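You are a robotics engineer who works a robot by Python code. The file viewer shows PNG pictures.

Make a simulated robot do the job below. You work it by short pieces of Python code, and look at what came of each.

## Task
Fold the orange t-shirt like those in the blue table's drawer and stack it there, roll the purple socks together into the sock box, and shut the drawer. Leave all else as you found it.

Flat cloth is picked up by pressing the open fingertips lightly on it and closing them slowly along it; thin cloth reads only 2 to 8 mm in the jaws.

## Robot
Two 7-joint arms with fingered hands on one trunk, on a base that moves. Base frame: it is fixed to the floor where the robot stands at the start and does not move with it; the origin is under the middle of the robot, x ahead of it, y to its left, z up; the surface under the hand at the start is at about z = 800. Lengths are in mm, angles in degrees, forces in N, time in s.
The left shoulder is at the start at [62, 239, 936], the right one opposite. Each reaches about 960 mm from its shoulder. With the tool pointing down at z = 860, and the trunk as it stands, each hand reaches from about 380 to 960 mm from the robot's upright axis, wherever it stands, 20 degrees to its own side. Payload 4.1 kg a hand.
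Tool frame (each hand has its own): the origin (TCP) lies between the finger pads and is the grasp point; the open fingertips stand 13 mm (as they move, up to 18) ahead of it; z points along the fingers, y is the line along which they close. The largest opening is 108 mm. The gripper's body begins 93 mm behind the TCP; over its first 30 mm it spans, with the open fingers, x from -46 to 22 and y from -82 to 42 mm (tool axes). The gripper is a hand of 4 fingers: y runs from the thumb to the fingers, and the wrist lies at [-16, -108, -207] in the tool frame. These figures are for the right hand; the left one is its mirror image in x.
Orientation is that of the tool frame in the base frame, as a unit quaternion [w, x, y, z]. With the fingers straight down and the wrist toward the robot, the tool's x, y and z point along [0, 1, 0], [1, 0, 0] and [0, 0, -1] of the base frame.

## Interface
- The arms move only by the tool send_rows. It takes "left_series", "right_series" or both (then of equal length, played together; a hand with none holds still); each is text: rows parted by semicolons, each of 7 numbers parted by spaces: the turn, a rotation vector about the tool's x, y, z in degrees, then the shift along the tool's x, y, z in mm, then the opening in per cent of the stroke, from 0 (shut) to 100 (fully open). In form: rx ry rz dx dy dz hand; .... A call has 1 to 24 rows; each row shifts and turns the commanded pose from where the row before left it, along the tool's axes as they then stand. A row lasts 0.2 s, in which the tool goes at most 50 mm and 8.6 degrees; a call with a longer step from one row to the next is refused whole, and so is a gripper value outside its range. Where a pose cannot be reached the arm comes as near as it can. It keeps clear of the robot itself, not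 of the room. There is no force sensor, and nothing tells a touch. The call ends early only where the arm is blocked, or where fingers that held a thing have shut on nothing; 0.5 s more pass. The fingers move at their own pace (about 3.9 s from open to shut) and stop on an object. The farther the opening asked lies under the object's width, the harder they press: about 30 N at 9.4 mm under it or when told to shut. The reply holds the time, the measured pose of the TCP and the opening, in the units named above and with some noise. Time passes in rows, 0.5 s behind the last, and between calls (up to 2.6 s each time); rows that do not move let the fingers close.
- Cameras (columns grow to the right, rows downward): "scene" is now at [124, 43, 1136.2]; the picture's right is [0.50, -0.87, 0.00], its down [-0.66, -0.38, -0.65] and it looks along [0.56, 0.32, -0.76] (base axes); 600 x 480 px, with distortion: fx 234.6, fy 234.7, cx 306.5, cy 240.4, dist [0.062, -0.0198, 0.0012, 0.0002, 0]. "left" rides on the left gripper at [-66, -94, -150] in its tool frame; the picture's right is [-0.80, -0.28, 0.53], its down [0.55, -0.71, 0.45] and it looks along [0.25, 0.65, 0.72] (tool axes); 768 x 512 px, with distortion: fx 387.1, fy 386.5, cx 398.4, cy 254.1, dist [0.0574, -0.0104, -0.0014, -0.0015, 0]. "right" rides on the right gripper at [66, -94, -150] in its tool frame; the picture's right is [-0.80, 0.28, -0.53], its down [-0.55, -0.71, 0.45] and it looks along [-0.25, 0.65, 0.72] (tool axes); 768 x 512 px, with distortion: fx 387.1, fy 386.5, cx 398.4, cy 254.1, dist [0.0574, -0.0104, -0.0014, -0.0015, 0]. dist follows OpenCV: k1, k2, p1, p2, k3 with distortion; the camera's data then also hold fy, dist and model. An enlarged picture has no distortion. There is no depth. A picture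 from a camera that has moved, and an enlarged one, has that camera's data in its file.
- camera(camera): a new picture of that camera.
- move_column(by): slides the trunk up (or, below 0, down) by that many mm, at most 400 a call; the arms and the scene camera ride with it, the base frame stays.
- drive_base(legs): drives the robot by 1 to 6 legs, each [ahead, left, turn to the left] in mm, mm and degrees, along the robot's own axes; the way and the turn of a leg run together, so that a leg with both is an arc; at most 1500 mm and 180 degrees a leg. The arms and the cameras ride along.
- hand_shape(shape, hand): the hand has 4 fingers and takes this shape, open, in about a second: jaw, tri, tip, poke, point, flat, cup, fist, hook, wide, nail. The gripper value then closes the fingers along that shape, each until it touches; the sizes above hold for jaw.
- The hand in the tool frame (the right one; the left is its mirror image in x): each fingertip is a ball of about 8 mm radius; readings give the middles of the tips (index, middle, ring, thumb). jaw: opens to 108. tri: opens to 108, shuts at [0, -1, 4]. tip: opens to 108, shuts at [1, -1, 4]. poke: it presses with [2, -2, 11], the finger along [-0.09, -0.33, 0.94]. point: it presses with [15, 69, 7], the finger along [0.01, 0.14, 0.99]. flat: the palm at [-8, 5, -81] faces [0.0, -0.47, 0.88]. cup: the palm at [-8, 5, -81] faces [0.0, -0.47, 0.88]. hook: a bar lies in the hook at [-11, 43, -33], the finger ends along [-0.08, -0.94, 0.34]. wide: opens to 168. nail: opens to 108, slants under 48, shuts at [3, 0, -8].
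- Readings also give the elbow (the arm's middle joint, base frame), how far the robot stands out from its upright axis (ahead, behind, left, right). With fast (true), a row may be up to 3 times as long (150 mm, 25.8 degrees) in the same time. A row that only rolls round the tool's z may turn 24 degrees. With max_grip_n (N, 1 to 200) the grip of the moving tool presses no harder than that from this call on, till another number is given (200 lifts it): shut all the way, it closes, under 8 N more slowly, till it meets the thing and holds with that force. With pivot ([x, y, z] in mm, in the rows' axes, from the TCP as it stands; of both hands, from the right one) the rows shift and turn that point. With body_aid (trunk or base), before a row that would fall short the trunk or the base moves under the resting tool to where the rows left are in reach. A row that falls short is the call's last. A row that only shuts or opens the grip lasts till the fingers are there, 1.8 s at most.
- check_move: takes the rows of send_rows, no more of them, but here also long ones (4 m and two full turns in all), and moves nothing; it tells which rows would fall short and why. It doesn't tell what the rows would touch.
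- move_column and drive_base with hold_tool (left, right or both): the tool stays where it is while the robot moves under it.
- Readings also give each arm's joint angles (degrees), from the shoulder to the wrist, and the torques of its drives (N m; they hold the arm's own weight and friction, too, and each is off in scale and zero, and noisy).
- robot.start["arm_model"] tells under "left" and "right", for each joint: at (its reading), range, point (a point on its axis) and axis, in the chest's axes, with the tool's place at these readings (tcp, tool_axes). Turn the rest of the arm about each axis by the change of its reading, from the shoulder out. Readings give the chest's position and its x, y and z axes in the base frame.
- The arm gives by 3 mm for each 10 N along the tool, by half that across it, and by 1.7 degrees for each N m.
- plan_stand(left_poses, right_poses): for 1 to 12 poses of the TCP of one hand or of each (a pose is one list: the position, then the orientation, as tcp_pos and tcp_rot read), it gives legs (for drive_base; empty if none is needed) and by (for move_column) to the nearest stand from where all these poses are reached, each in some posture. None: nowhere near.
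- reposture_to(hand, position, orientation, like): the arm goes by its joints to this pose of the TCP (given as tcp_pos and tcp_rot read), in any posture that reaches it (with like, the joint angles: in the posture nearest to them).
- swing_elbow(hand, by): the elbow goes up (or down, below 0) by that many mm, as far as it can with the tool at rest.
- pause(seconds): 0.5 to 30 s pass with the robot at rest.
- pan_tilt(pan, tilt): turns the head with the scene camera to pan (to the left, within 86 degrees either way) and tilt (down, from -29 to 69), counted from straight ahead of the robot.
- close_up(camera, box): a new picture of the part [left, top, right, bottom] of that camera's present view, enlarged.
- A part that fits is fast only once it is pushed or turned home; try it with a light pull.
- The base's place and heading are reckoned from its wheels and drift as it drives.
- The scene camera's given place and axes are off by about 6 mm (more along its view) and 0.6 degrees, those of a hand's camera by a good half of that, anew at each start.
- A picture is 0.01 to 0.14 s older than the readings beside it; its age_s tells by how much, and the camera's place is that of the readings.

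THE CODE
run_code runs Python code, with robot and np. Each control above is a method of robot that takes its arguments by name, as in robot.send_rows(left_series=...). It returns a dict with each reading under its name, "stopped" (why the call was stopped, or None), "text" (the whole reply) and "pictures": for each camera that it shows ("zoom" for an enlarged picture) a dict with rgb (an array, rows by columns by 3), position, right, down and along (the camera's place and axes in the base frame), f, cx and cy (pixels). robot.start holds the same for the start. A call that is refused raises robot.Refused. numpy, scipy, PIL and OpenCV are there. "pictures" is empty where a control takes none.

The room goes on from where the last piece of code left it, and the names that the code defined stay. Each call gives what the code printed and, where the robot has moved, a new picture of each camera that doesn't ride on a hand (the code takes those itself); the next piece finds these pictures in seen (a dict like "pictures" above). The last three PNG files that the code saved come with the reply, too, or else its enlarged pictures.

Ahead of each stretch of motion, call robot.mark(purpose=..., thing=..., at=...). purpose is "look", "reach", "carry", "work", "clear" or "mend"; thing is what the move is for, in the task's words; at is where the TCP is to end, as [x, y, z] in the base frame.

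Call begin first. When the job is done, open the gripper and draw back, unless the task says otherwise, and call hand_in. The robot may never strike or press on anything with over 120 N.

Request:
begin()

```text
The code runs in /workdir/runs/start0.
time: 0.0
left_tcp_pos: [397.8, 544.7, 858.3]
left_tcp_rot: [0.0, 0.707, 0.707, 0.0]
left_width: 107.6
left_shape: jaw
left_fingertips: [[-8.9, 60.5, 3.9], [9.2, 61.7, 4.0], [28.0, 62.1, -0.3], [7.4, -60.5, 1.9]]
left_joint angles: [-20.6, 74.6, 53.4, 132.3, 84.7, -90.3, 25.4]
left_joint torques: [3.27, 20.69, 7.0, -0.78, -1.24, 0.72, 0.04]
left_elbow: [15.0, 613.0, 864.0]
right_tcp_pos: [651.6, 82.8, 863.8]
right_tcp_rot: [0.001, 0.706, 0.708, -0.002]
right_width: 107.9
right_shape: jaw
right_fingertips: [[8.8, 61.0, 3.9], [-9.5, 61.3, 4.0], [-27.6, 61.6, 0.0], [-7.2, -60.5, 2.5]]
right_joint angles: [97.1, 28.1, -62.3, 80.1, -117.5, 91.0, -111.1]
right_joint torques: [24.35, 6.71, 8.18, -1.2, 0.05, -0.59, -0.06]
right_elbow: [468.0, -257.0, 1030.0]
trunk travel left (down, up): [-441.0, 499.0]
robot x, y, heading: [0.4, -3.7, 0.2]
stands out: [730.0, 290.0, 690.0, 330.0]
chest position: [3.0, 2.1, 934.0]
chest axes: [[1.0, 0.0, -0.0032], [0.0, 1.0, -0.0023], [0.0032, 0.0023, 1.0]]
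head pan, tilt: [29.9, 49.5]
at 0 s; pictures: scene
```

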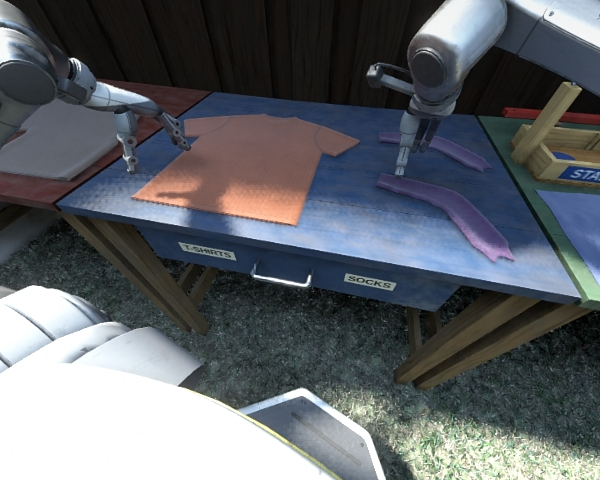

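```python
import json
from PIL import Image
print(robot.start.keys())
print(robot.start['arm_model'])
p=robot.start['pictures']['scene']
print({k:v for k,v in p.items() if k!='rgb'})
r=robot.camera(camera='left'); L0=r['pictures']['left']; Image.fromarray(L0['rgb']).save('l.png')
r=robot.camera(camera='right'); R0=r['pictures']['right']; Image.fromarray(R0['rgb']).save('r.png')
r=robot.close_up(camera='scene',box=[40,40,600,400]); Z0=r['pictures']['zoom']; Image.fromarray(Z0['rgb']).save('z.png')
print(r['text'])
print({k:v for k,v in Z0.items() if k!='rgb'}, Z0['rgb'].shape)
```

```text
dict_keys(['stopped', 'text', 'time', 'left_tcp_pos', 'left_tcp_rot', 'left_width', 'left_shape', 'left_fingertips', 'left_joint angles', 'left_joint torques', 'left_elbow', 'right_tcp_pos', 'right_tcp_rot', 'right_width', 'right_shape', 'right_fingertips', 'right_joint angles', 'right_joint torques', 'right_elbow', 'trunk travel left (down, up)', 'robot x, y, heading', 'stands out', 'chest position', 'chest axes', 'head pan, tilt', 'pictures', 'arm_model'])
{'left': {'at': [-20.61, 74.65, 53.36, 132.33, 84.68, -90.33, 25.37], 'range': [[-66.0, 170.0], [-23.0, 147.0], [-147.0, 147.0], [2.0, 144.0], [-164.0, 164.0], [-115.0, 115.0], [-172.0, 172.0]], 'point': [[67.0, 163.5, 0.9], [59.4, 236.7, 2.4], [37.7, 346.4, -24.1], [12.2, 611.3, -69.0], [100.2, 594.0, -4.8], [282.9, 556.0, 136.0], [316.2, 556.2, 92.3]], 'axis': [[0.0009, -0.9547, -0.2977], [0.9371, 0.1048, -0.3331], [0.1886, -0.9547, 0.2303], [0.5765, -0.0822, -0.813], [-0.7148, 0.4313, -0.5505], [-0.3408, -0.9022, -0.2644], [-0.6065, -0.0039, 0.7951]], 'slides': [False, False, False, False, False, False, False], 'tcp': [392.3, 540.8, -70.4], 'tool_axes': [[0.0001, 1.0, 0.005], [1.0, -0.0001, 0.0059], [0.0059, 0.005, -1.0]]}, 'right':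 {'at': [97.08, 28.1, -62.32, 80.06, -117.46, 91.0, -111.11], 'range': [[-66.0, 170.0], [-23.0, 147.0], [-147.0, 147.0], [2.0, 144.0], [-164.0, 164.0], [-115.0, 115.0], [-172.0, 172.0]], 'point': [[67.0, -167.8, 0.1], [88.5, -234.2, 23.4], [200.4, -250.9, 43.4], [464.8, -259.2, 96.6], [523.6, -170.5, 125.5], [536.9, 62.4, 141.0], [570.2, 62.4, 97.2]], 'axis': [[-0.0009, -0.956, 0.2934], [0.1263, -0.2911, -0.9483], [0.9739, -0.1455, 0.1743], [-0.1995, -0.1815, 0.9629], [0.2749, 0.9329, 0.2328], [-0.7426, 0.3598, -0.5649], [0.6059, 0.0012, -0.7956]], 'slides': [False, False, False, False, False, False, False], 'tcp': [646.1, 78.8, -65.4], 'tool_axes': [[-0.0011, 1.0, 0.0007], [1.0, 0.001, 0.0051], [0.0051, 0.0007, -1.0]]}}
{'position': array([ 124. ,   43. , 1136.2]), 'right': array([ 4.979e-01, -8.672e-01,  4.000e-04]), 'down': array([-0.6618, -0.3802, -0.6461]), 'along': array([ 0.5605,  0.3214, -0.7633]), 'f': 234.6, 'cx': 306.5, 'cy': 240.4, 'fy': 234.7, 'dist': array([ 0.062 , -0.0198,  0.0012,  0.0002,  0.    ]), 'model': 'radial', 'age_s': 0.031}
1.12 times; it has an f, cx and cy of its own
{'position': array([ 124. ,   43. , 1136.2]), 'right': array([ 4.979e-01, -8.672e-01,  4.000e-04]), 'down': array([-0.6618, -0.3802, -0.6461]), 'along': array([ 0.5605,  0.3214, -0.7633]), 'f': 262.1, 'cx': 285.1, 'cy': 261.0, 'age_s': 0.031} (479, 600, 3)
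at 0 s; pictures: l.png, r.png, z.png
```

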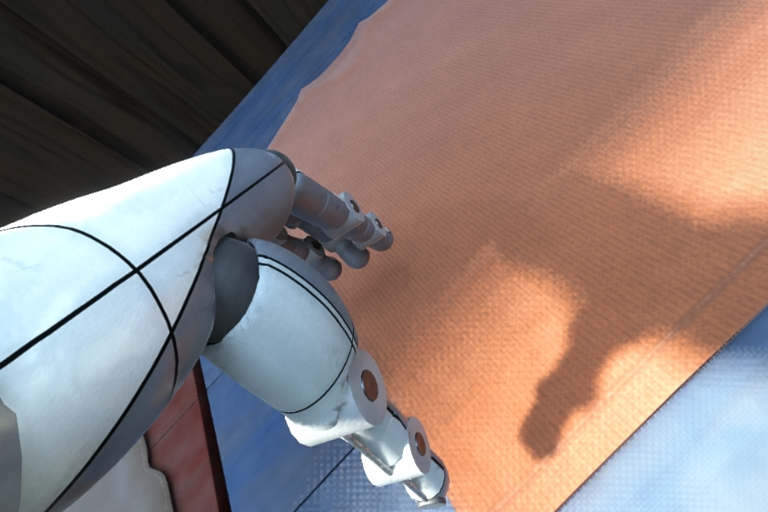

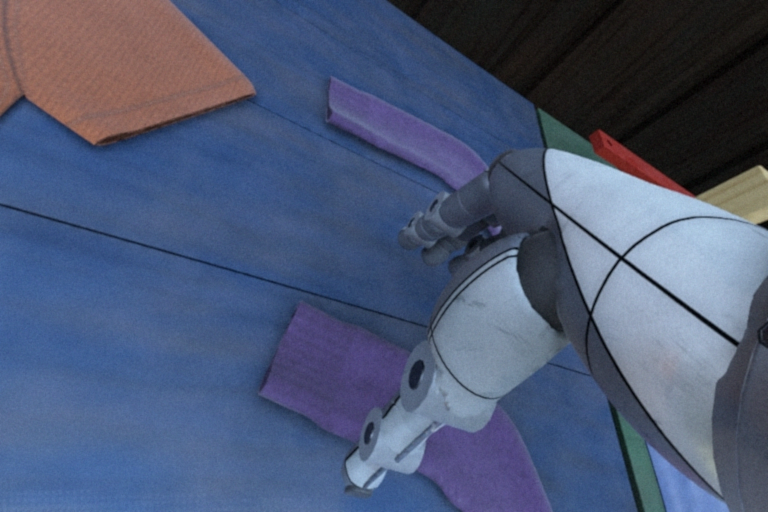

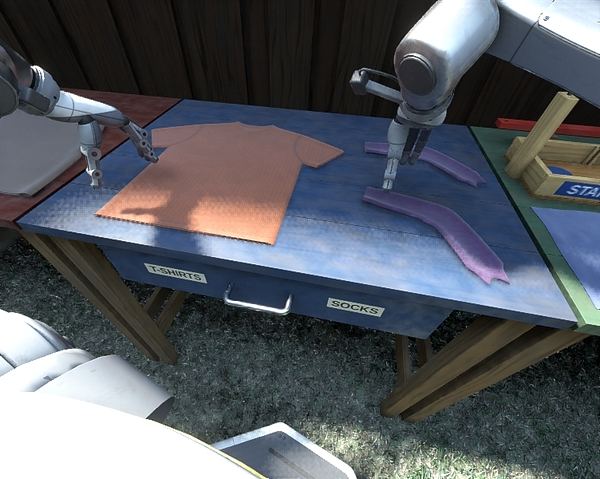

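```python
import cv2
from scipy.spatial.transform import Rotation as Rot
np.set_printoptions(precision=1,suppress=True,linewidth=150)
def ray(p,uv):
    uv=np.array(uv,float).reshape(-1,2)
    K=np.array([[p['f'],0,p['cx']],[0,p.get('fy',p['f']),p['cy']],[0,0,1]])
    d=p.get('dist',None)
    if d is not None:
        n=cv2.undistortPointsIter(uv.reshape(-1,1,2),K,np.array(d,float),None,None,(3,50,1e-9)).reshape(-1,2)
    else:
        n=(uv-[p['cx'],p['cy']])/[K[0,0],K[1,1]]
    v=n[:,:1]*p['right']+n[:,1:]*p['down']+p['along']
    return v/np.linalg.norm(v,axis=1,keepdims=True)
def onz(p,uv,z):
    v=ray(p,uv); t=(z-p['position'][2])/v[:,2]
    return p['position']+v*t[:,None]
def proj(p,P):
    P=np.array(P,float).reshape(-1,3)-p['position']
    c=np.stack([P@p['right'],P@p['down'],P@p['along']],1)
    K=np.array([[p['f'],0,p['cx']],[0,p.get('fy',p['f']),p['cy']],[0,0,1]])
    d=np.array(p.get('dist',[0,0,0,0,0]),float)
    uv=cv2.projectPoints(c,np.zeros(3),np.zeros(3),K,d)[0].reshape(-1,2)
    uv[c[:,2]<=1]=-1e4
    return uv
def tri(*obs):
    A=np.zeros((3,3));b=np.zeros(3);L=[]
    for p,uv in obs:
        v=ray(p,uv)[0];M=np.eye(3)-np.outer(v,v);A+=M;b+=M@p['position'];L.append((M,p['position']))
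    X=np.linalg.solve(A,b)
    return X,[round(float(np.linalg.norm(M@(X-o))),1) for M,o in L]
def zoom(box,name=None,cam='scene'):
    z=robot.close_up(camera=cam,box=box)['pictures']['zoom']
    if name: Image.fromarray(z['rgb']).save(name)
    return z
S0=robot.start['pictures']['scene']
print(onz(S0,[[57,207],[582,299],[476,115],[214,92]],800))
print(onz(S0,[[131,198],[297,225],[322,153],[335,155],[360,142],[297,118],[265,114],[186,119]],800))
Z1=zoom([120,90,380,250],'a.png');Z2=zoom([360,100,560,280],'b.png');Z3=zoom([220,230,340,310],'c.png')
```

```text
[[ 195.6  670.   800. ]
 [ 477.  -228.6  800. ]
 [1104.5  -25.5  800. ]
 [ 840.6  862.9  800. ]]
[[286.9 570.8 800. ]
 [396.2 220.9 800. ]
 [661.2 302.8 800. ]
 [669.4 267.8 800. ]
 [766.8 235.5 800. ]
 [811.8 473.6 800. ]
 [783.2 581.7 800. ]
 [620.4 772.4 800. ]]
at 0 s; pictures: a.png, b.png, c.png
```

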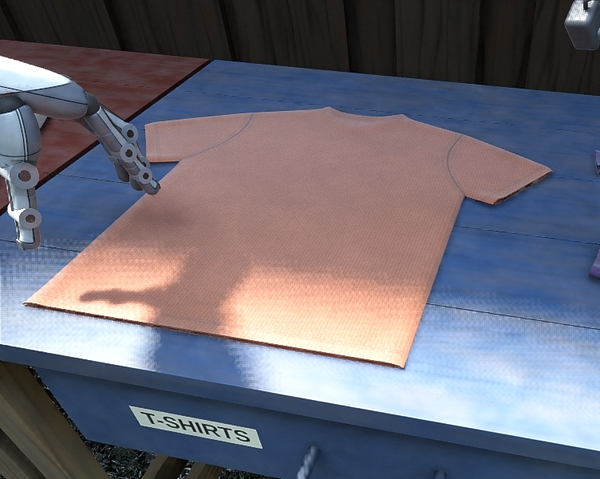

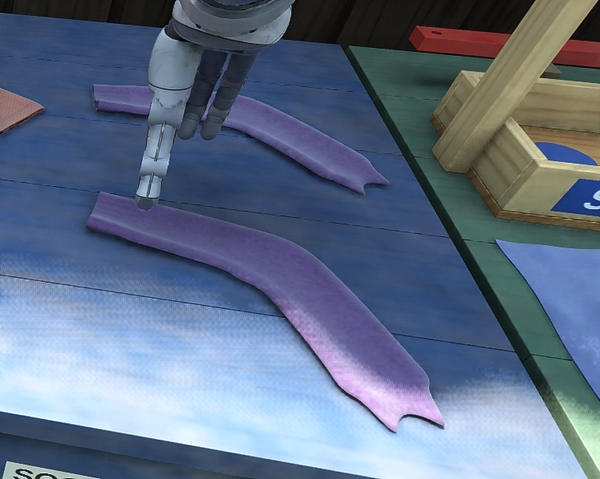

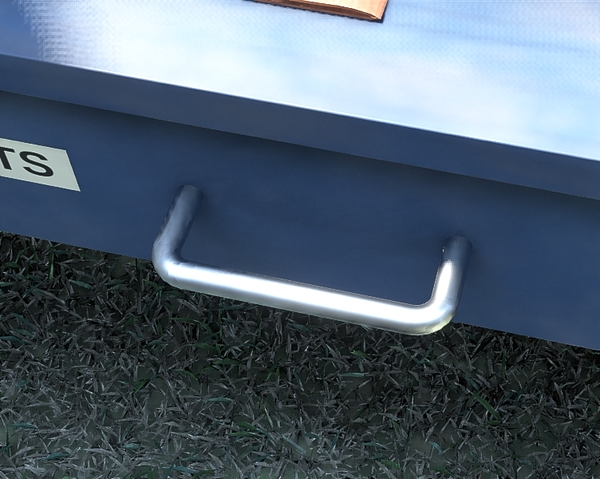

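```python
for a,b in [((Z1,(552,172)),(R0,(256,94))),((Z1,(494,204)),(R0,(96,144))),((Z1,(465,196)),(R0,(23,96))),((Z2,(101,193)),(R0,(301,304))),((Z2,(87,226)),(R0,(260,393))),((Z2,(93,85)),(R0,(331,77))),((Z2,(341,44)),(R0,(536,107))),((Z1,(329,107)),(L0,(301,90))),((Z1,(403,114)),(L0,(360,23)))]:
    print(tri(a,b))
print(onz(R0,[[0,205],[430,327],[590,374]],800))
Zb=zoom([180,360,420,480],'a.png')
Zc=zoom([40,170,320,350],'b.png')
Zd=zoom([320,220,600,400],'c.png')
```

```text
(array([846.1, 249.2, 759.7]), [10.0, 10.0])
(array([713.8, 279.4, 767.7]), [6.8, 6.8])
(array([719.8, 324.3, 762.5]), [5.8, 5.8])
(array([674.1, 127.8, 788.5]), [10.1, 10.1])
(array([618.2, 122.6, 787.5]), [9.6, 9.6])
(array([898.5, 209.1, 781.6]), [11.5, 11.5])
(array([1093.5,  -22.2,  812.4]), [8.8, 8.8])
(array([777. , 579.4, 813.2]), [8.6, 8.6])
(array([816.3, 479.9, 809.6]), [8.2, 8.2])
[[ 640.4  255.8  800. ]
 [ 710.6   30.5  800. ]
 [ 764.7 -142.3  800. ]]
at 0 s; pictures: a.png, b.png, c.png
```

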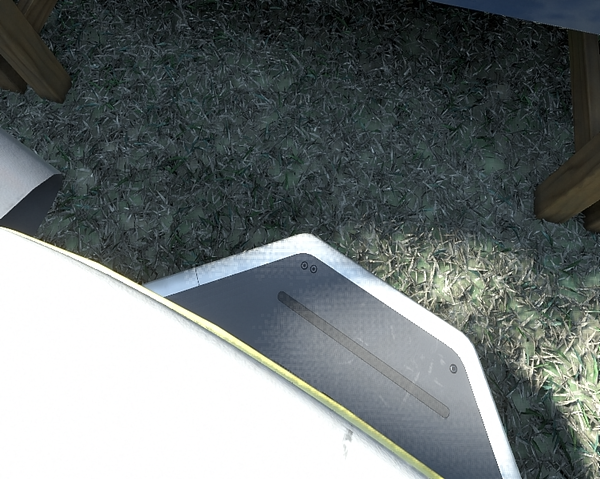

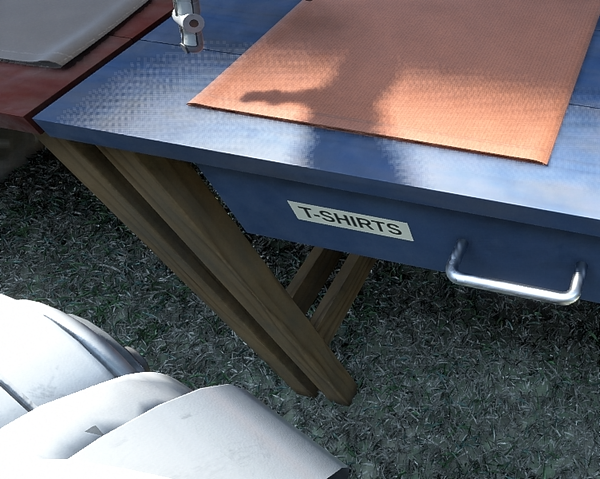

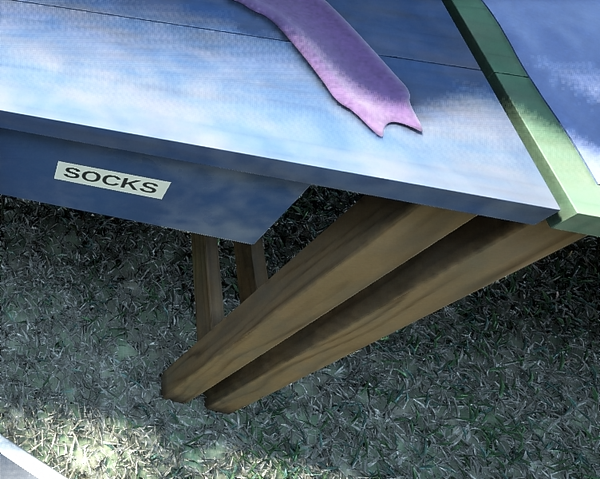

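```python
from PIL import ImageDraw
def Rq(q): return Rot.from_quat([q[1],q[2],q[3],q[0]]).as_matrix()
def Qr(R):
    q=Rot.from_matrix(R).as_quat(); return [float(q[3]),float(q[0]),float(q[1]),float(q[2])]
def tips(s,h): return np.array(s[h+'_tcp_pos'])+np.array(s[h+'_fingertips'])@Rq(s[h+'_tcp_rot']).T
def overlay(p,P,name,rad=8,scale=1,col=(255,0,0)):
    im=Image.fromarray(p['rgb']); im=im.resize((int(im.width*scale),int(im.height*scale)),Image.LANCZOS); d=ImageDraw.Draw(im)
    P=np.array(P,float).reshape(-1,3)
    for X,uv in zip(P,proj(p,P)):
        r=max(1.5,rad*p['f']/max(1,(X-p['position'])@p['along'])*scale); u,v=(uv+.5)*scale-.5
        d.ellipse([u-r,v-r,u+r,v+r],outline=col)
    im.save(name)
st=robot.start
Za=zoom([375,115,455,185]); Zb=zoom([110,110,200,185])
overlay(Za,tips(st,'right'),'a.png',scale=1.5); overlay(Zb,tips(st,'left'),'b.png',scale=1.5)
overlay(L0,tips(st,'left'),'l.png'); overlay(R0,tips(st,'right'),'r.png')
im=Image.new('RGB',(1536,512)); im.paste(Image.open('l.png'),(0,0)); im.paste(Image.open('r.png'),(768,0)); im.save('c.png')
import os; os.remove('l.png'); os.remove('r.png')
print(proj(Za,tips(st,'right'))*1.5,proj(Zb,tips(st,'left'))*1.5)
```

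```text
[[444.8 275.1]
 [527.4 294.7]
 [618.  296.8]
 [380.2 553.1]] [[820.2 318. ]
 [771.6 297.9]
 [712.8 262. ]
 [339.9 533.1]]
at 0 s; pictures: a.png, b.png, c.png
```

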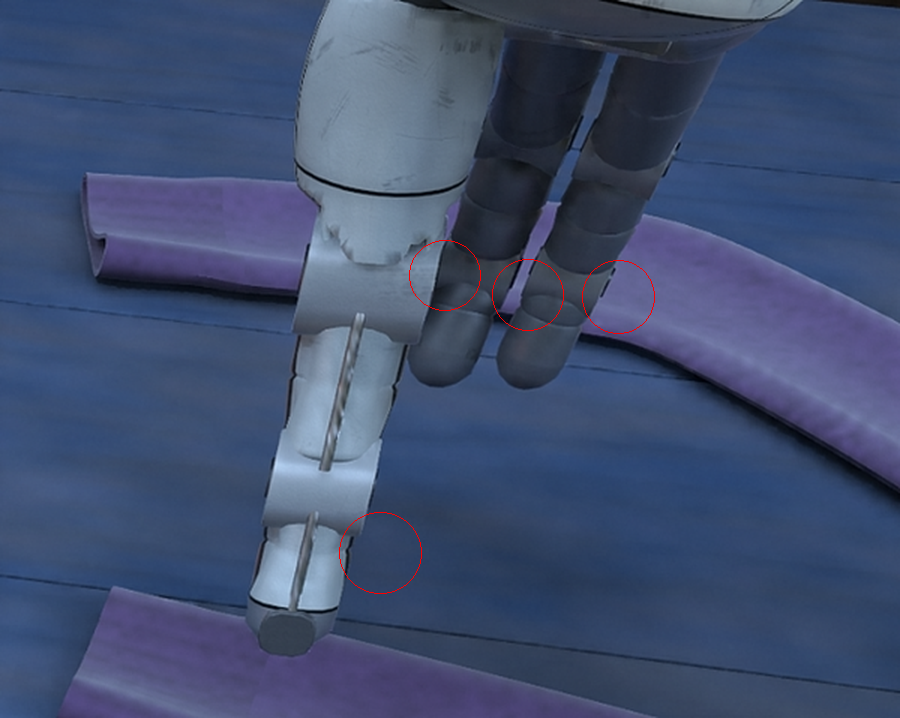

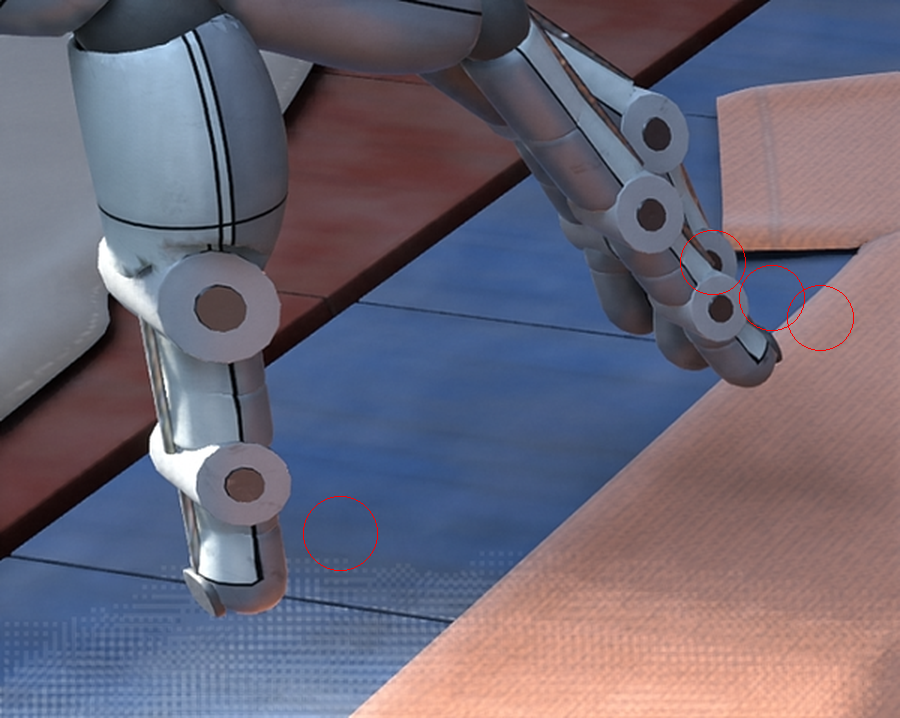

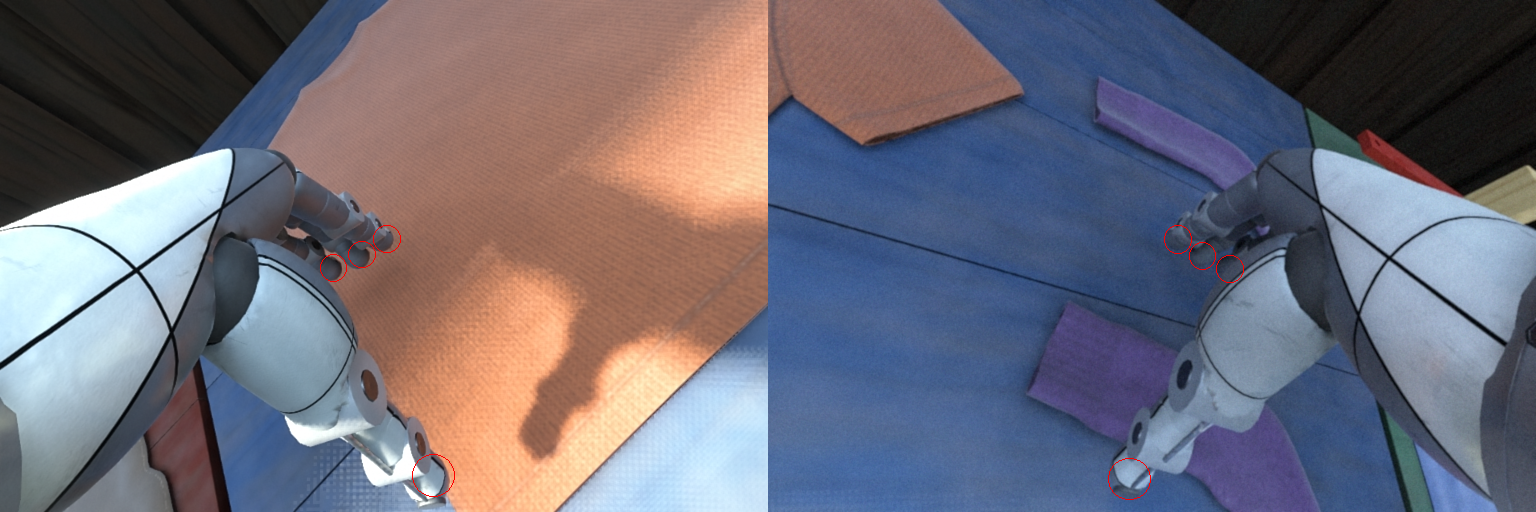

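```python
ZL=zoom([290,170,440,290],cam='left'); ZR=zoom([370,170,520,290],cam='right')
ZL2=zoom([360,412,510,512],cam='left'); ZR2=zoom([300,412,450,512],cam='right')
overlay(ZL,tips(st,'left'),'a.png'); overlay(ZR,tips(st,'right'),'b.png')
overlay(ZL2,tips(st,'left'),'l.png'); overlay(ZR2,tips(st,'right'),'r.png')
im=Image.new('RGB',(1536,512)); im.paste(Image.open('l.png'),(0,0)); im.paste(Image.open('r.png'),(768,0)); im.save('c.png')
os.remove('l.png'); os.remove('r.png')
print(proj(ZL,tips(st,'left')),proj(ZR,tips(st,'right')),ZL['rgb'].shape,ZL2['rgb'].shape)
```

```text
[[ 475.5  293.1]
 [ 371.4  360.1]
 [ 249.1  417.7]
 [ 673.7 1291.2]] [[ 235.7  294.8]
 [ 340.2  367.1]
 [ 458.   423.5]
 [  31.3 1305.7]] (512, 768, 3) (512, 768, 3)
at 0 s; pictures: a.png, b.png, c.png
```

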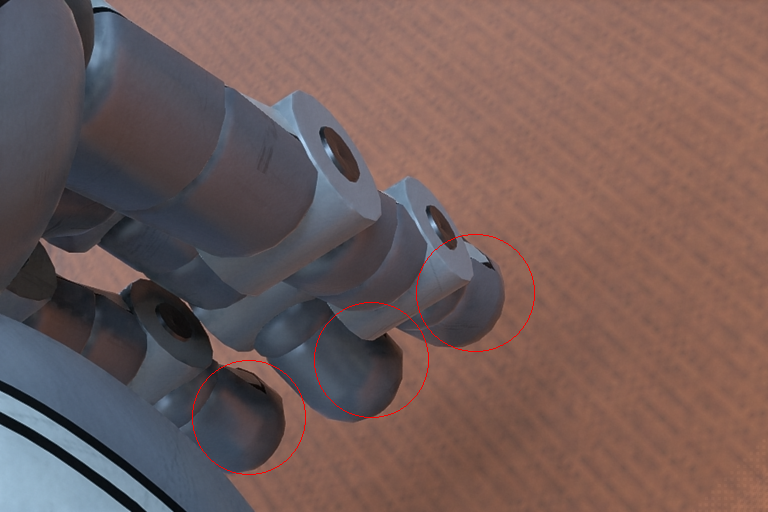

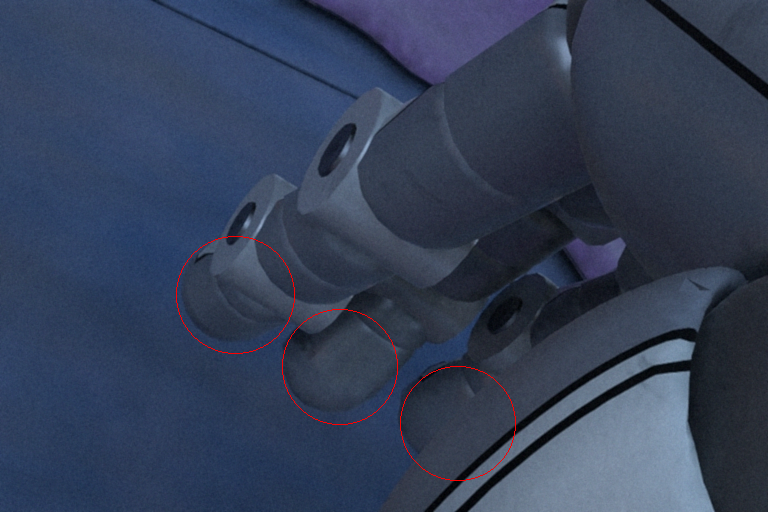

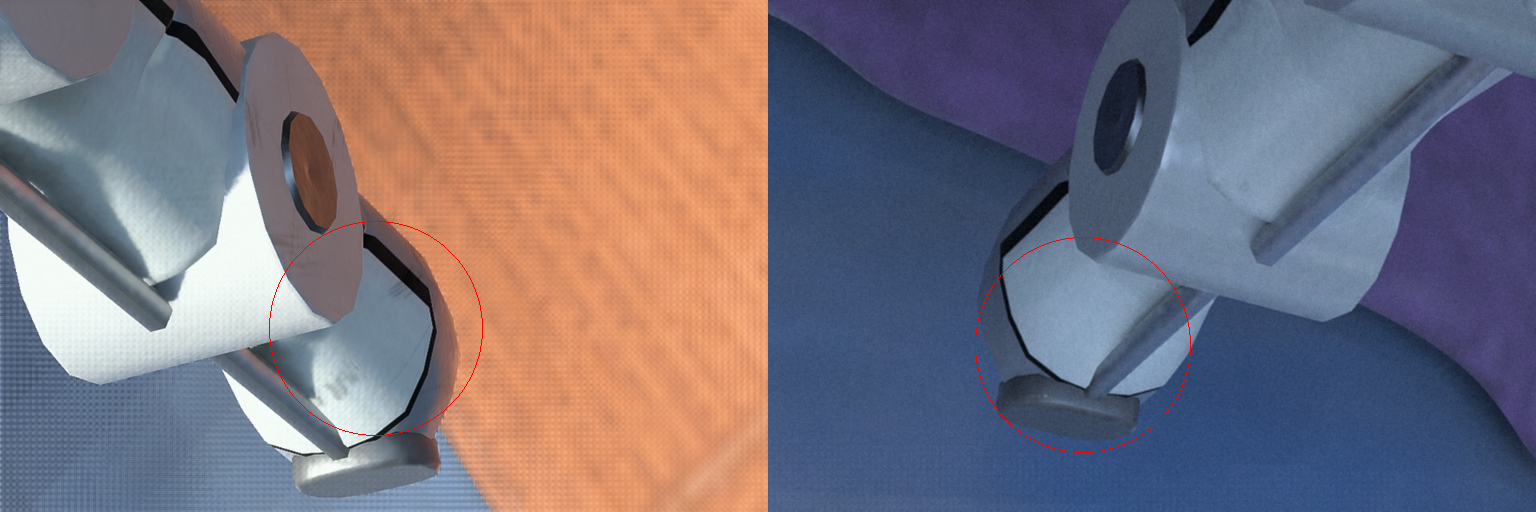

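```python
from scipy.optimize import least_squares
CAL={'scene':np.zeros(6),'left':np.zeros(6),'right':np.zeros(6)}
def corr(p,cam,c=None):
    c=CAL[cam] if c is None else c
    A=np.stack([p['right'],p['down'],p['along']],1); U,_,Vt=np.linalg.svd(A); A=U@Vt
    B=A@Rot.from_rotvec(np.radians(c[3:])).as_matrix()
    q=dict(p); q['position']=p['position']+A@c[:3]; q['right'],q['down'],q['along']=B.T
    return q
f15=lambda u,v:((u+.5)/1.5-.5,(v+.5)/1.5-.5)
tr,tl=tips(st,'right'),tips(st,'left')
KN=[('scene',Za,f15(444,353),tr[1],1),('scene',Za,f15(533,356),tr[2],1),('scene',Za,f15(291,613),tr[3],1),
    ('scene',Zb,f15(743,357),tl[0],1),('scene',Zb,f15(688,339),tl[1],1),('scene',Zb,f15(630,304),tl[2],1),('scene',Zb,f15(249,578),tl[3],1),
    ('left',ZL,(452,293),tl[0],1),('left',ZL,(350,365),tl[1],1),('left',ZL,(232,420),tl[2],1),('left',ZL2,(345,355),tl[3],1.5),
    ('right',ZR,(232,288),tr[0],1),('right',ZR,(338,357),tr[1],1),('right',ZR,(456,416),tr[2],1),('right',ZR2,(320,325),tr[3],1.5)]
PAIR=[([('scene',Z1,(552,172)),('right',R0,(256,94))],4),([('scene',Z1,(494,204)),('right',R0,(96,144))],3),([('scene',Z1,(465,196)),('right',R0,(23,96))],4),
 ([('scene',Z2,(101,193)),('right',R0,(301,304))],6),([('scene',Z2,(87,226)),('right',R0,(260,393))],5),([('scene',Z2,(93,85)),('right',R0,(331,77))],6),([('scene',Z2,(341,44)),('right',R0,(536,107))],0),
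 ([('scene',Z1,(329,107)),('left',L0,(301,90))],4),([('scene',Z1,(403,114)),('left',L0,(360,23))],4)]
def dist_res(p,uv,X):
    v=ray(p,uv)[0]; d=X-p['position']; e=d-v*(v@d); return e,np.linalg.norm(d)
def resid(x):
    c={'scene':x[:6],'left':x[6:12],'right':x[12:18]}; zt=x[18]; out=[]
    out+=list(x[:6]/[6,6,9,.6,.6,.6])+list(x[6:12]/[3.5,3.5,5,.35,.35,.35])+list(x[12:18]/[3.5,3.5,5,.35,.35,.35])+[(zt-800)/10]
    for cam,p,uv,X,s in KN:
        e,_=dist_res(corr(p,cam,c[cam]),uv,X); out+=list(e/s)
    for i,(obs,h) in enumerate(PAIR):
        X=np.array([x[19+2*i],x[20+2*i],zt+h])
        for cam,p,uv in obs:
            e,d=dist_res(corr(p,cam,c[cam]),uv,X); out+=list(e/(0.7+d*0.002))
    return np.array(out)
x0=np.r_[np.zeros(18),800,np.concatenate([onz(o[0][1],o[0][2],800)[0,:2] for o,h in PAIR])]
sol=least_squares(resid,x0); x=sol.x
print(np.round(x[:19],2).tolist(),sol.cost); print(np.sqrt(np.diag(np.linalg.inv(sol.jac.T@sol.jac)))[:19]); print(x[19:].reshape(-1,2))
CAL={'scene':x[:6],'left':x[6:12],'right':x[12:18]}; ZT=x[18]
S0c=corr(S0,'scene')
print(onz(S0c,[[57,207],[582,299],[476,115],[214,92]],ZT))
```

```text
[8.98, -7.17, 1.49, 0.45, 0.86, 0.05, 2.04, -0.09, 1.44, 0.08, 0.17, 0.09, 0.17, 1.18, -3.92, 0.12, -0.09, 0.1, 798.98] 8.576899652691994
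[3.3 2.3 1.3 0.2 0.3 0.1 1.3 1.2 2.3 0.3 0.3 0.3 1.2 1.3 1.7 0.3 0.3 0.3 1.8]
[[ 799.   226.3]
 [ 690.7  257.4]
 [ 691.3  293.7]
 [ 668.8  121.4]
 [ 615.1  116.7]
 [ 875.1  196.6]
 [1162.6  -43.2]
 [ 818.8  585.4]
 [ 851.3  477.5]]
[[ 216.7  666.4  799. ]
 [ 499.4 -247.5  799. ]
 [1169.3  -46.4  799. ]
 [ 882.5  870.5  799. ]]
at 0 s; pictures: none, as the robot has not moved
```

```python
ZT=799.5
TH=np.radians(17.1); TO=np.array([358.,209.5,0])
def Rz(a): a=np.radians(a); return np.array([[np.cos(a),-np.sin(a),0],[np.sin(a),np.cos(a),0],[0,0,1]])
RT=Rz(17.1)
def T2B(P): return np.array(P,float)@RT.T+TO
def B2T(P): return (np.array(P,float)-TO)@RT
def topview(p,name,z=None,ur=(-50,720),vr=(-520,520),s=1.0,grid=50,pts=None):
    z=ZT if z is None else z
    U,V=np.meshgrid(np.arange(ur[1],ur[0],-1/s),np.arange(vr[1],vr[0],-1/s),indexing='ij')
    P=T2B(np.stack([U.ravel(),V.ravel(),np.full(U.size,z)],1))
    ps=p if isinstance(p,list) else [p]
    out=np.zeros(U.shape+(3,),np.uint8)
    for q in ps:
        c=(P-q['position'])@np.stack([q['right'],q['down'],q['along']],1)
        xn,yn=c[:,0]/c[:,2],c[:,1]/c[:,2]; r2=xn*xn+yn*yn
        k1,k2,p1,p2,_=q.get('dist',[0,0,0,0,0]); fr=1+k1*r2+k2*r2*r2
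        u=(xn*fr+2*p1*xn*yn+p2*(r2+2*xn*xn))*q['f']+q['cx']; v=(yn*fr+p1*(r2+2*yn*yn)+2*p2*xn*yn)*q.get('fy',q['f'])+q['cy']
        H,W=q['rgb'].shape[:2]; ok=((c[:,2]>1)&(r2<3.5)&(u>=1)&(u<W-2)&(v>=1)&(v<H-2)).reshape(U.shape)
        im=cv2.remap(q['rgb'],u.reshape(U.shape).astype('f4'),v.reshape(U.shape).astype('f4'),cv2.INTER_CUBIC); out[ok]=im[ok]
    im=Image.fromarray(out); d=ImageDraw.Draw(im,'RGBA')
    if grid:
        for u in range(int(np.ceil(ur[0]/grid))*grid,int(ur[1])+1,grid):
            y=(ur[1]-u)*s; d.line([0,y,im.width,y],fill=(255,255,255,50)); d.text((2,y-10),str(u),fill=(255,255,0))
        for v in range(int(np.ceil(vr[0]/grid))*grid,int(vr[1])+1,grid):
            xx=(vr[1]-v)*s; d.line([xx,0,xx,im.height],fill=(255,255,255,50)); d.text((xx+2,2),str(v),fill=(255,255,0))
    if pts is not None:
        for q in pts:
            xx,y=(vr[1]-q[1])*s,(ur[1]-q[0])*s; d.ellipse([xx-3,y-3,xx+3,y+3],outline=(0,255,0))
    if name: im.save(name)
    return out
cs=lambda p:corr(p,'scene')
topview([S0c,cs(Z1),cs(Z2)],'a.png',z=803)
print('cam',B2T(S0c['position']),'robot',B2T([0,0,0]))
def onu(p,uv,u):
    v=ray(p,uv)@RT; o=B2T(p['position']); return o+v*((u-o[0])/v[:,0])[:,None]
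for u in (0,10,20,30,40):
    print(u,'handle feet',onu(cs(Z3),[(189,195),(458,246)],u).ravel(),'front R',onu(cs(Zd),[(310,186),(252,244)],u).ravel(),'front L',onu(cs(Zc),[(197,166),(248,231)],u).ravel())
    zz=onu(cs(Z3),[(189,195),(458,246)],u)[:,2].mean(); print('   bar',B2T(onz(cs(Z3),[(170,272),(300,298),(437,322)],zz)).ravel())
print('edge',onu(cs(Z3),[(300,106),(300,141)],0))
for z in (150,250,350): print(B2T(onz(cs(Zb:=zoom([180,360,420,480])),[(305,234),(470,337)],z)))
```

```text
cam [-264.4  -97.7 1139.7] robot [-403.8  -95.     0. ]
0 handle feet [  0.   59.2 732.8   0.  -56.5 732.4] front R [   0.  -318.4  777.3    0.  -317.5  669.9] front L [  0.  315.8 778.6   0.  313.3 677.3]
   bar [-37.4  53.8 732.6 -37.6  -0.4 732.6 -36.4 -55.4 732.6]
10 handle feet [ 10.   65.2 717.4  10.  -54.9 716.9] front R [  10.  -326.7  763.5   10.  -325.8  652.2] front L [ 10.  331.5 765.   10.  328.8 659.8]
   bar [-28.9  59.5 717.2 -29.1   3.3 717.2 -27.7 -53.8 717.2]
20 handle feet [ 20.   71.1 702.   20.  -53.4 701.5] front R [  20.  -335.1  749.8   20.  -334.1  634.4] front L [ 20.  347.1 751.3  20.  344.4 642.3]
   bar [-20.3  65.3 701.8 -20.5   7.  701.8 -19.1 -52.2 701.8]
30 handle feet [ 30.   77.  686.6  30.  -51.8 686.1] front R [  30.  -343.4  736.1   30.  -342.4  616.6] front L [ 30.  362.7 737.7  30.  359.9 624.9]
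   bar [-11.7  71.  686.4 -11.9  10.7 686.4 -10.5 -50.6 686.4]
40 handle feet [ 40.   83.  671.2  40.  -50.3 670.7] front R [  40.  -351.8  722.4   40.  -350.7  598.8] front L [ 40.  378.4 724.   40.  375.5 607.4]
   bar [ -3.1  76.7 671.   -3.3  14.4 671.   -1.9 -49.  671. ]
edge [[  0.    5.1 805.4]
 [  0.    6.7 784.1]]
[[-110.6  -60.2  150. ]
 [-177.3 -294.6  150. ]]
[[-126.1  -64.   250. ]
 [-186.1 -274.7  250. ]]
[[-141.6  -67.8  350. ]
 [-194.9 -254.8  350. ]]
at 0 s; pictures: a.png
```

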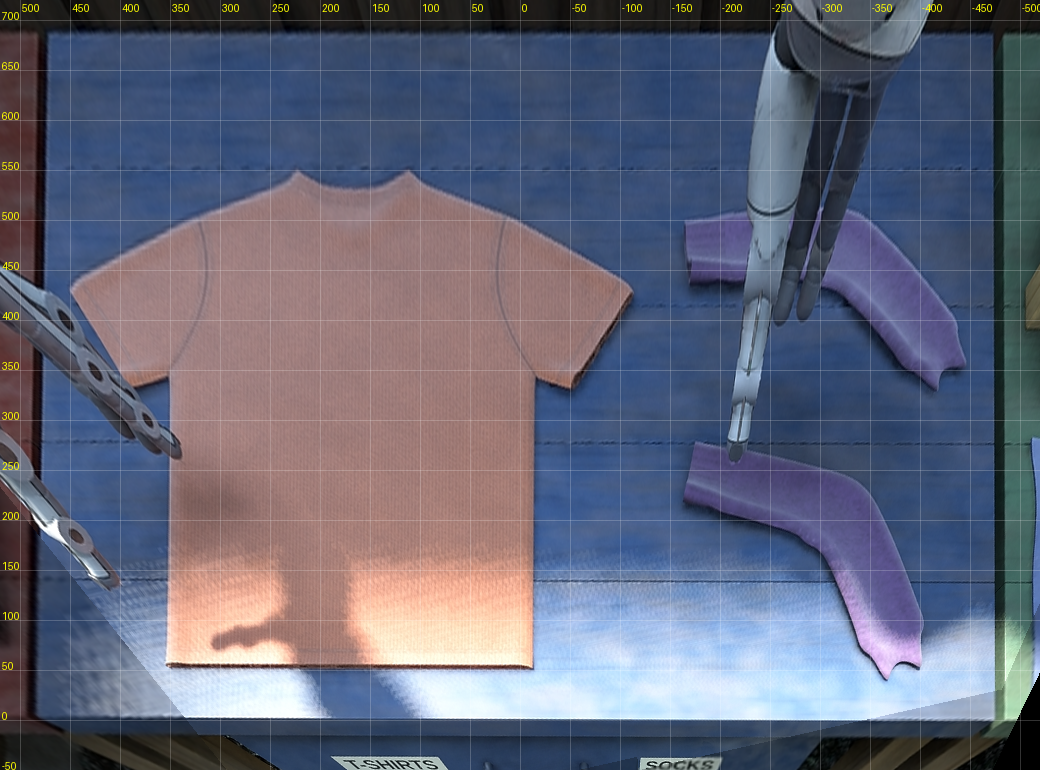

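```python
print(onz(S0c,[(240,410),(180,388),(330,470)],1000),onz(S0c,[(240,410),(180,388),(330,470)],700))
robot.mark(purpose='look',thing='floor beside and behind the robot',at=st['right_tcp_pos'])
r=robot.pan_tilt(pan=86,tilt=45); print(r['text'])
```

```text
[[ 131.5   71.4 1000. ]
 [ 124.2  103.1 1000. ]
 [ 134.3   25.5 1000. ]] [[126.  142.1 700. ]
 [102.9 242.1 700. ]
 [135.   -2.1 700. ]]
time: 1.6
left_tcp_pos: [397.9, 545.1, 858.1]
left_tcp_rot: [-0.001, 0.707, 0.707, -0.001]
left_width: 107.6
left_shape: jaw
left_fingertips: [[-8.9, 60.5, 3.9], [9.2, 61.7, 4.0], [28.0, 62.1, -0.3], [7.4, -60.5, 1.9]]
left_joint angles: [-20.6, 74.7, 53.3, 132.2, 84.7, -90.3, 25.3]
left_joint torques: [4.26, 21.23, 6.21, -0.26, -1.27, 0.75, 0.15]
left_elbow: [15.0, 613.0, 864.0]
right_tcp_pos: [651.4, 82.6, 863.7]
right_tcp_rot: [0.001, 0.706, 0.708, -0.002]
right_width: 107.9
right_shape: jaw
right_fingertips: [[8.8, 61.0, 3.9], [-9.5, 61.3, 4.0], [-27.6, 61.6, 0.0], [-7.2, -60.5, 2.5]]
right_joint angles: [97.1, 28.1, -62.3, 80.0, -117.4, 91.1, -111.1]
right_joint torques: [25.2, 6.85, 8.83, -1.74, 0.06, -0.58, -0.05]
right_elbow: [468.0, -257.0, 1030.0]
trunk travel left (down, up): [-441.0, 499.0]
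robot x, y, heading: [0.4, -3.7, 0.2]
stands out: [730.0, 290.0, 690.0, 330.0]
chest position: [2.9, 2.1, 934.0]
chest axes: [[1.0, 0.0, -0.0031], [0.0, 1.0, -0.0023], [0.0031, 0.0023, 1.0]]
head pan, tilt: [85.9, 44.9]
at 2 s; pictures: scene
```

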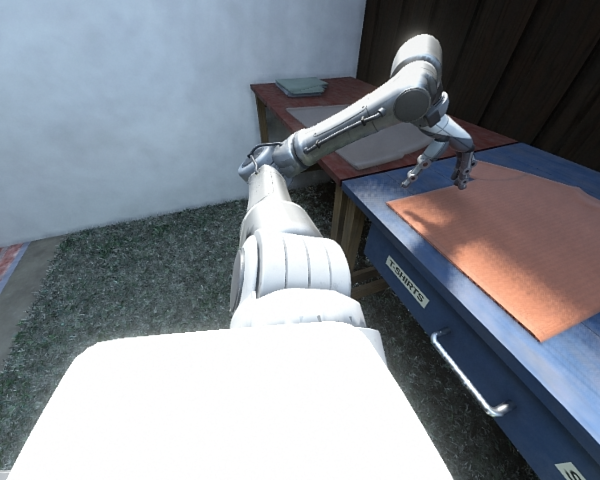

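```python
S=r
from scipy.spatial.transform import Slerp
def pose(h,s=None):
    s=S if s is None else s
    return np.array(s[h+'_tcp_pos'],float),Rq(s[h+'_tcp_rot'])
RD=np.array([[0,1,0],[1,0,0],[0,0,-1.]])
def Ry(a): return Rot.from_euler('y',a,degrees=True).as_matrix()
def Rx(a): return Rot.from_euler('x',a,degrees=True).as_matrix()
def ori(yaw=0,pitch=0,roll=0,frame=None):
    # yaw about z (table axes), pitch>0: fingers lean toward tool +y, roll about that direction
    F=RT if frame is None else frame
    return F@Rz(yaw)@Rx(roll)@Ry(-pitch)@RD
def rows_from(p0,R0,seq):
    out=[]
    for p,R,g in seq:
        rv=np.degrees(Rot.from_matrix(R0.T@R).as_rotvec()); d=R0.T@(p-p0)
        out.append(' '.join('%.3f'%v for v in (*rv,*d))+' %.1f'%np.clip(g,0,100)); p0,R0=p,R
    return '; '.join(out)
def chk(h,seq,p0=None,R0=None):
    if p0 is None: p0,R0=pose(h)
    t=robot.check_move(**{h+'_series':rows_from(p0,R0,seq)})['text']; return t
I3=np.eye(3)
seq=[(np.array([560,-165,800.]),ori(0,30,frame=I3),50),(np.array([590,-165,715.]),ori(0,50,frame=I3),40),(np.array([665,-165,712.]),ori(0,50,frame=I3),40)]+[(np.array([x,-165,712.]),ori(0,50,frame=I3),0) for x in (550,450,400,350,300,250)]
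print(chk('right',seq))
Zh=zoom([410,300,540,440],'a.png')
print(S['pictures'].keys(), seen['scene']['position'])
```

```text
right hand would fall short: row 3, 4, 5, 6, 7, 8, 9 (row 3: joint 3, 5 at its end (1 is at the shoulder); short by 66.0 mm and 1.0 degrees; the last pose is in reach with the trunk moved by 50.0 mm; with body_aid the robot looks for a place from which the rows are in reach)
right fingertips at the last pose, as now bent (base frame): [[291.0, -156.0, 757.0], [292.0, -175.0, 757.0], [289.0, -193.0, 760.0], [211.0, -172.0, 664.0]]
dict_keys([]) [  59.7   87.9 1142.9]
at 2 s; pictures: scene, a.png
```

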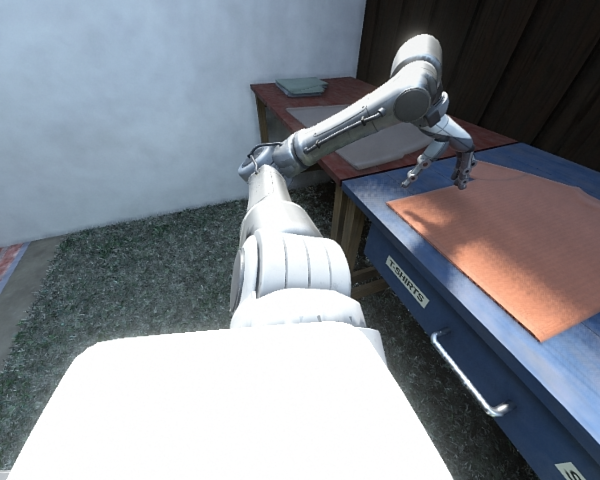

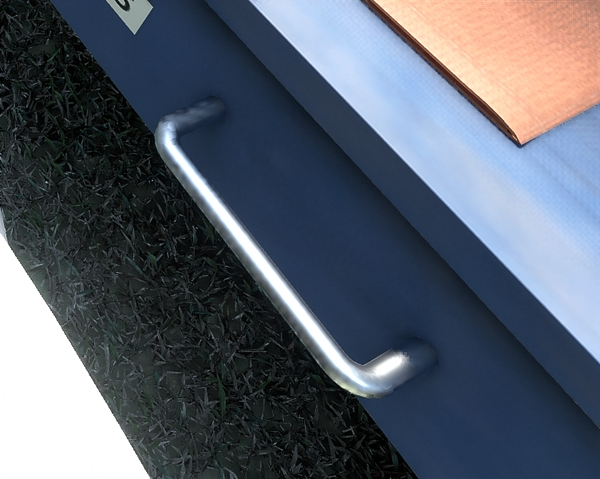

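```python
AM=robot.start['arm_model']
def rodr(a,t):
    K=np.array([[0,-a[2],a[1]],[a[2],0,-a[0]],[-a[1],a[0],0]]); return np.eye(3)+np.sin(t)*K+(1-np.cos(t))*K@K
MOD={}
for h in AM:
    m=AM[h]; ax=np.array(m['axis']); ax/=np.linalg.norm(ax,axis=1,keepdims=True)
    U,_,Vt=np.linalg.svd(np.array(m['tool_axes']).T)
    MOD[h]=dict(at=np.array(m['at']),ax=ax,pt=np.array(m['point']),tcp=np.array(m['tcp']),R=U@Vt,rng=np.array(m['range']))
def fk(h,q):
    m=MOD[h]; R=np.eye(3); t=np.zeros(3); P=[];A=[]
    for i in range(7):
        P.append(R@m['pt'][i]+t); A.append(R@m['ax'][i])
        Ri=rodr(m['ax'][i],np.radians(q[i]-m['at'][i])); t=R@(m['pt'][i]-Ri@m['pt'][i])+t; R=R@Ri
    return R@m['tcp']+t,R@m['R'],np.array(P),np.array(A)
def ik(h,p,R,q0,n=60,center=0.0):
    m=MOD[h]; q=np.array(q0,float); lo,hi=m['rng'][:,0]+2,m['rng'][:,1]-2; mid=(lo+hi)/2; half=(hi-lo)/2
    for it in range(n):
        pp,RR,P,A=fk(h,q); e=np.r_[p-pp,300*Rot.from_matrix(R@RR.T).as_rotvec()]
        J=np.vstack([np.cross(A,pp-P).T,300*A.T]); W=np.ones(7)
        for k in range(3):
            Jw=J*W; Ji=Jw.T@np.linalg.inv(Jw@Jw.T+100*np.eye(6)); dq=Ji@e
            if center and it<n-8:
                g=-center*((q-mid)/half)**5*W; dq=dq+(np.eye(7)-np.linalg.pinv(Jw)@Jw)@g
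            bad=((q<=lo)&(dq<0))|((q>=hi)&(dq>0))
            if not bad.any(): break
            W[bad]=0
        dq=np.degrees(dq); s=np.abs(dq).max()
        q=np.clip(q+dq*min(1,15/max(s,1e-9)),lo,hi)
        if np.linalg.norm(e)<0.05 and (not center or s<0.05): break
    pp,RR,P,A=fk(h,q); return q,np.linalg.norm(np.r_[p-pp,300*Rot.from_matrix(R@RR.T).as_rotvec()]),P
def margin(h,q): r=MOD[h]['rng']; return np.minimum(q-r[:,0],r[:,1]-q).min()
rng=np.random.default_rng(0)
def allik(h,p,R,N=25):
    out=[]
    for i in range(N):
        r=MOD[h]['rng']; q,e,P=ik(h,p,R,rng.uniform(r[:,0],r[:,1])*0.8,n=120,center=0.3)
        if e<1 and all(np.abs(q-o[0]).max()>25 for o in out): out.append((q,P[3],margin(h,q)))
    return sorted(out,key=lambda o:-o[2])
C=np.array([3,2,934.])
for nm,p,R in [('handle',[665,-165,712],ori(0,50,frame=I3)),('pulled',[330,-165,712],ori(0,50,frame=I3)),('down',[650,-165,810],ori(0,0,frame=I3)),('down yaw90',[650,-165,810],ori(90,0,frame=I3)),('down yaw45',[650,-165,810],ori(45,0,frame=I3))]:
    print(nm)
    for q,el,mg in allik('right',np.array(p)-C,R): print('  ',q,el+C,round(mg))
print(fk('right',[-20.6,74.6,-53.4,132.3,-84.7,90.3,-25.4])[:2])
print(fk('right',[0,0,0,0,0,0,0]))
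```

```text
handle
   [ 19.5  29.5 -38.2 116.  -36.  -57.   65.5] [ 228.1 -401.2  621.3] 28
pulled
down
   [ 100.1   63.4  -89.1  100.3 -104.8   63.7 -115.4] [ 374.2 -460.1 1082.9] 44
   [ 88.7  64.2 -81.7 122.1  60.4 -73.2  83.9] [ 375.2 -481.2 1029.4] 22
down yaw90
   [ 86.6  60.1 -84.4  74.7 -44.5  66.7 112. ] [ 393.1 -464.7 1010.2] 48
   [ 72.9  56.7 -49.7  94.5 112.1 -77.  -37.5] [ 393.9 -470.8  946.9] 38
   [121.   -6.  136.8  95.2  91.1 103.2  33.3] [ 408.9  -55.9 1086.9] 10
   [ 117.    -7.2  128.3   70.9  -78.2 -107.2 -122.8] [ 417.8  -58.1 1064.8] 8
down yaw45
   [ 73.4  65.3 -59.5 114.6  81.4 -60.9  22.7] [ 359.9 -508.4  967.3] 29
   [121.2 -17.7 124.   91.7 -67.  -90.4 -93. ] [ 378.7    4.6 1057.4] 5
   [123.4 -18.2 134.4 113.5 114.   89.9  64.8] [ 371.2   12.3 1060.9] 5
   [  53.    37.1   -9.1   91.2 -117.6   97.4  170. ] [ 395.5 -413.3  795.7] 2
(array([ -78.7, -228.1, -331.5]), array([[ 0.1, -0.8, -0.5],
       [-0.2, -0.6,  0.8],
       [-1. , -0. , -0.2]]))
(array([  31.9, -288.3, -943.7]), array([[ 0. ,  0.8, -0.6],
       [ 1. ,  0. ,  0. ],
       [ 0. , -0.6, -0.8]]), array([[  67. , -167.8,    0.1],
       [  67.1, -241.4,   -0.1],
       [  67.4, -241.1, -115. ],
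       [  99.8, -240.5, -382.8],
       [  68.5, -240.3, -488.6],
       [  69.1, -305. , -713.2],
       [  69.4, -304.9, -768.3]]), array([[-0. , -1. ,  0.3],
       [-1. ,  0. , -0. ],
       [ 0. ,  0. , -1. ],
       [-0. , -1. , -0. ],
       [ 0. ,  0. , -1. ],
       [-0. , -1. , -0. ],
       [ 0. ,  0. , -1. ]]))
at 2 s; pictures: none, as the robot has not moved
```

```python
print(fk('left',[0]*7)[2],fk('left',[0]*7)[3])
for h,y in (('right',-165),('right',-280),('left',165),('left',280)):
  for pitch in (35,50):
    seq=[(np.array([560,y,830.]),ori(0,pitch*0.7,frame=I3),50),(np.array([600,y,735.]),ori(0,pitch,frame=I3),40),(np.array([665,y,712.]),ori(0,pitch,frame=I3),40)]+[(np.array([x,y,712.]),ori(0,pitch,frame=I3),0) for x in (550,450,400,350,300)]
    print(h,y,pitch,chk(h,seq).split('\n')[0][:260])
```

```text
[[  67.   163.5    0.9]
 [  67.   237.1    1.1]
 [  67.4  237.3 -113.8]
 [  99.8  237.9 -381.7]
 [  68.6  238.2 -487.6]
 [  69.3  303.9 -711.9]
 [  69.4  304.  -766.8]] [[ 0.  -1.  -0.3]
 [ 1.   0.   0. ]
 [-0.  -0.   1. ]
 [-0.  -1.  -0. ]
 [-0.  -0.   1. ]
 [ 0.  -1.  -0. ]
 [-0.  -0.   1. ]]
right -165 35 right hand would fall short: row 5, 6, 7, 8 (row 5: joint 3, 4 at its end (1 is at the shoulder); short by 62.0 mm and 0.0 degrees; the last pose is in reach with the trunk moved by 150.0 mm; with body_aid the robot looks for a place from which the rows are in
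right -165 50 right hand would fall short: row 3, 4, 5, 6, 7, 8 (row 3: joint 3, 5 at its end (1 is at the shoulder); short by 58.0 mm and 1.0 degrees; the last pose is in reach with the trunk moved by 100.0 mm; with body_aid the robot looks for a place from which the rows 
right -280 35 right hand would fall short: row 5, 6, 7, 8 (row 5: joint 4 at its end (1 is at the shoulder); short by 63.0 mm and 0.0 degrees; the last pose is in reach with the trunk moved by 100.0 mm; with body_aid the robot looks for a place from which the rows are in re
right -280 50 right hand would fall short: row 5, 6, 7, 8 (row 5: joint 4, 7 at its end (1 is at the shoulder); short by 41.0 mm and 0.0 degrees; another posture of the arm reaches the last pose; with body_aid the robot looks for a place from which the rows are in reach)
left 165 35 left hand would fall short: row 1, 2, 3, 4, 5, 6, 7, 8 (row 1: joint 1, 4 at its end (1 is at the shoulder); short by 276.0 mm and 17.0 degrees; the last pose is in reach with the trunk moved by 150.0 mm; with body_aid the robot looks for a place from which th
left 165 50 left hand would fall short: row 1, 2, 3, 4, 5, 6, 7, 8 (row 1: joint 4 at its end (1 is at the shoulder); short by 305.0 mm and 25.0 degrees; the last pose is in reach with the trunk moved by 100.0 mm; with body_aid the robot looks for a place from which the r
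left 280 35 left hand would fall short: row 3, 4, 5, 6, 7, 8 (row 3: joint 1, 2 at its end (1 is at the shoulder); short by 70.0 mm and 0.0 degrees; the last pose is in reach with the trunk moved by 100.0 mm; with body_aid the robot looks for a place from which the rows a
left 280 50 left hand would fall short: row 2, 3, 4, 5, 6, 7, 8 (row 2: joint 1, 2 at its end (1 is at the shoulder); short by 34.0 mm and 5.0 degrees; another posture of the arm reaches the last pose; with body_aid the robot looks for a place from which the rows are in r
at 2 s; pictures: scene
```

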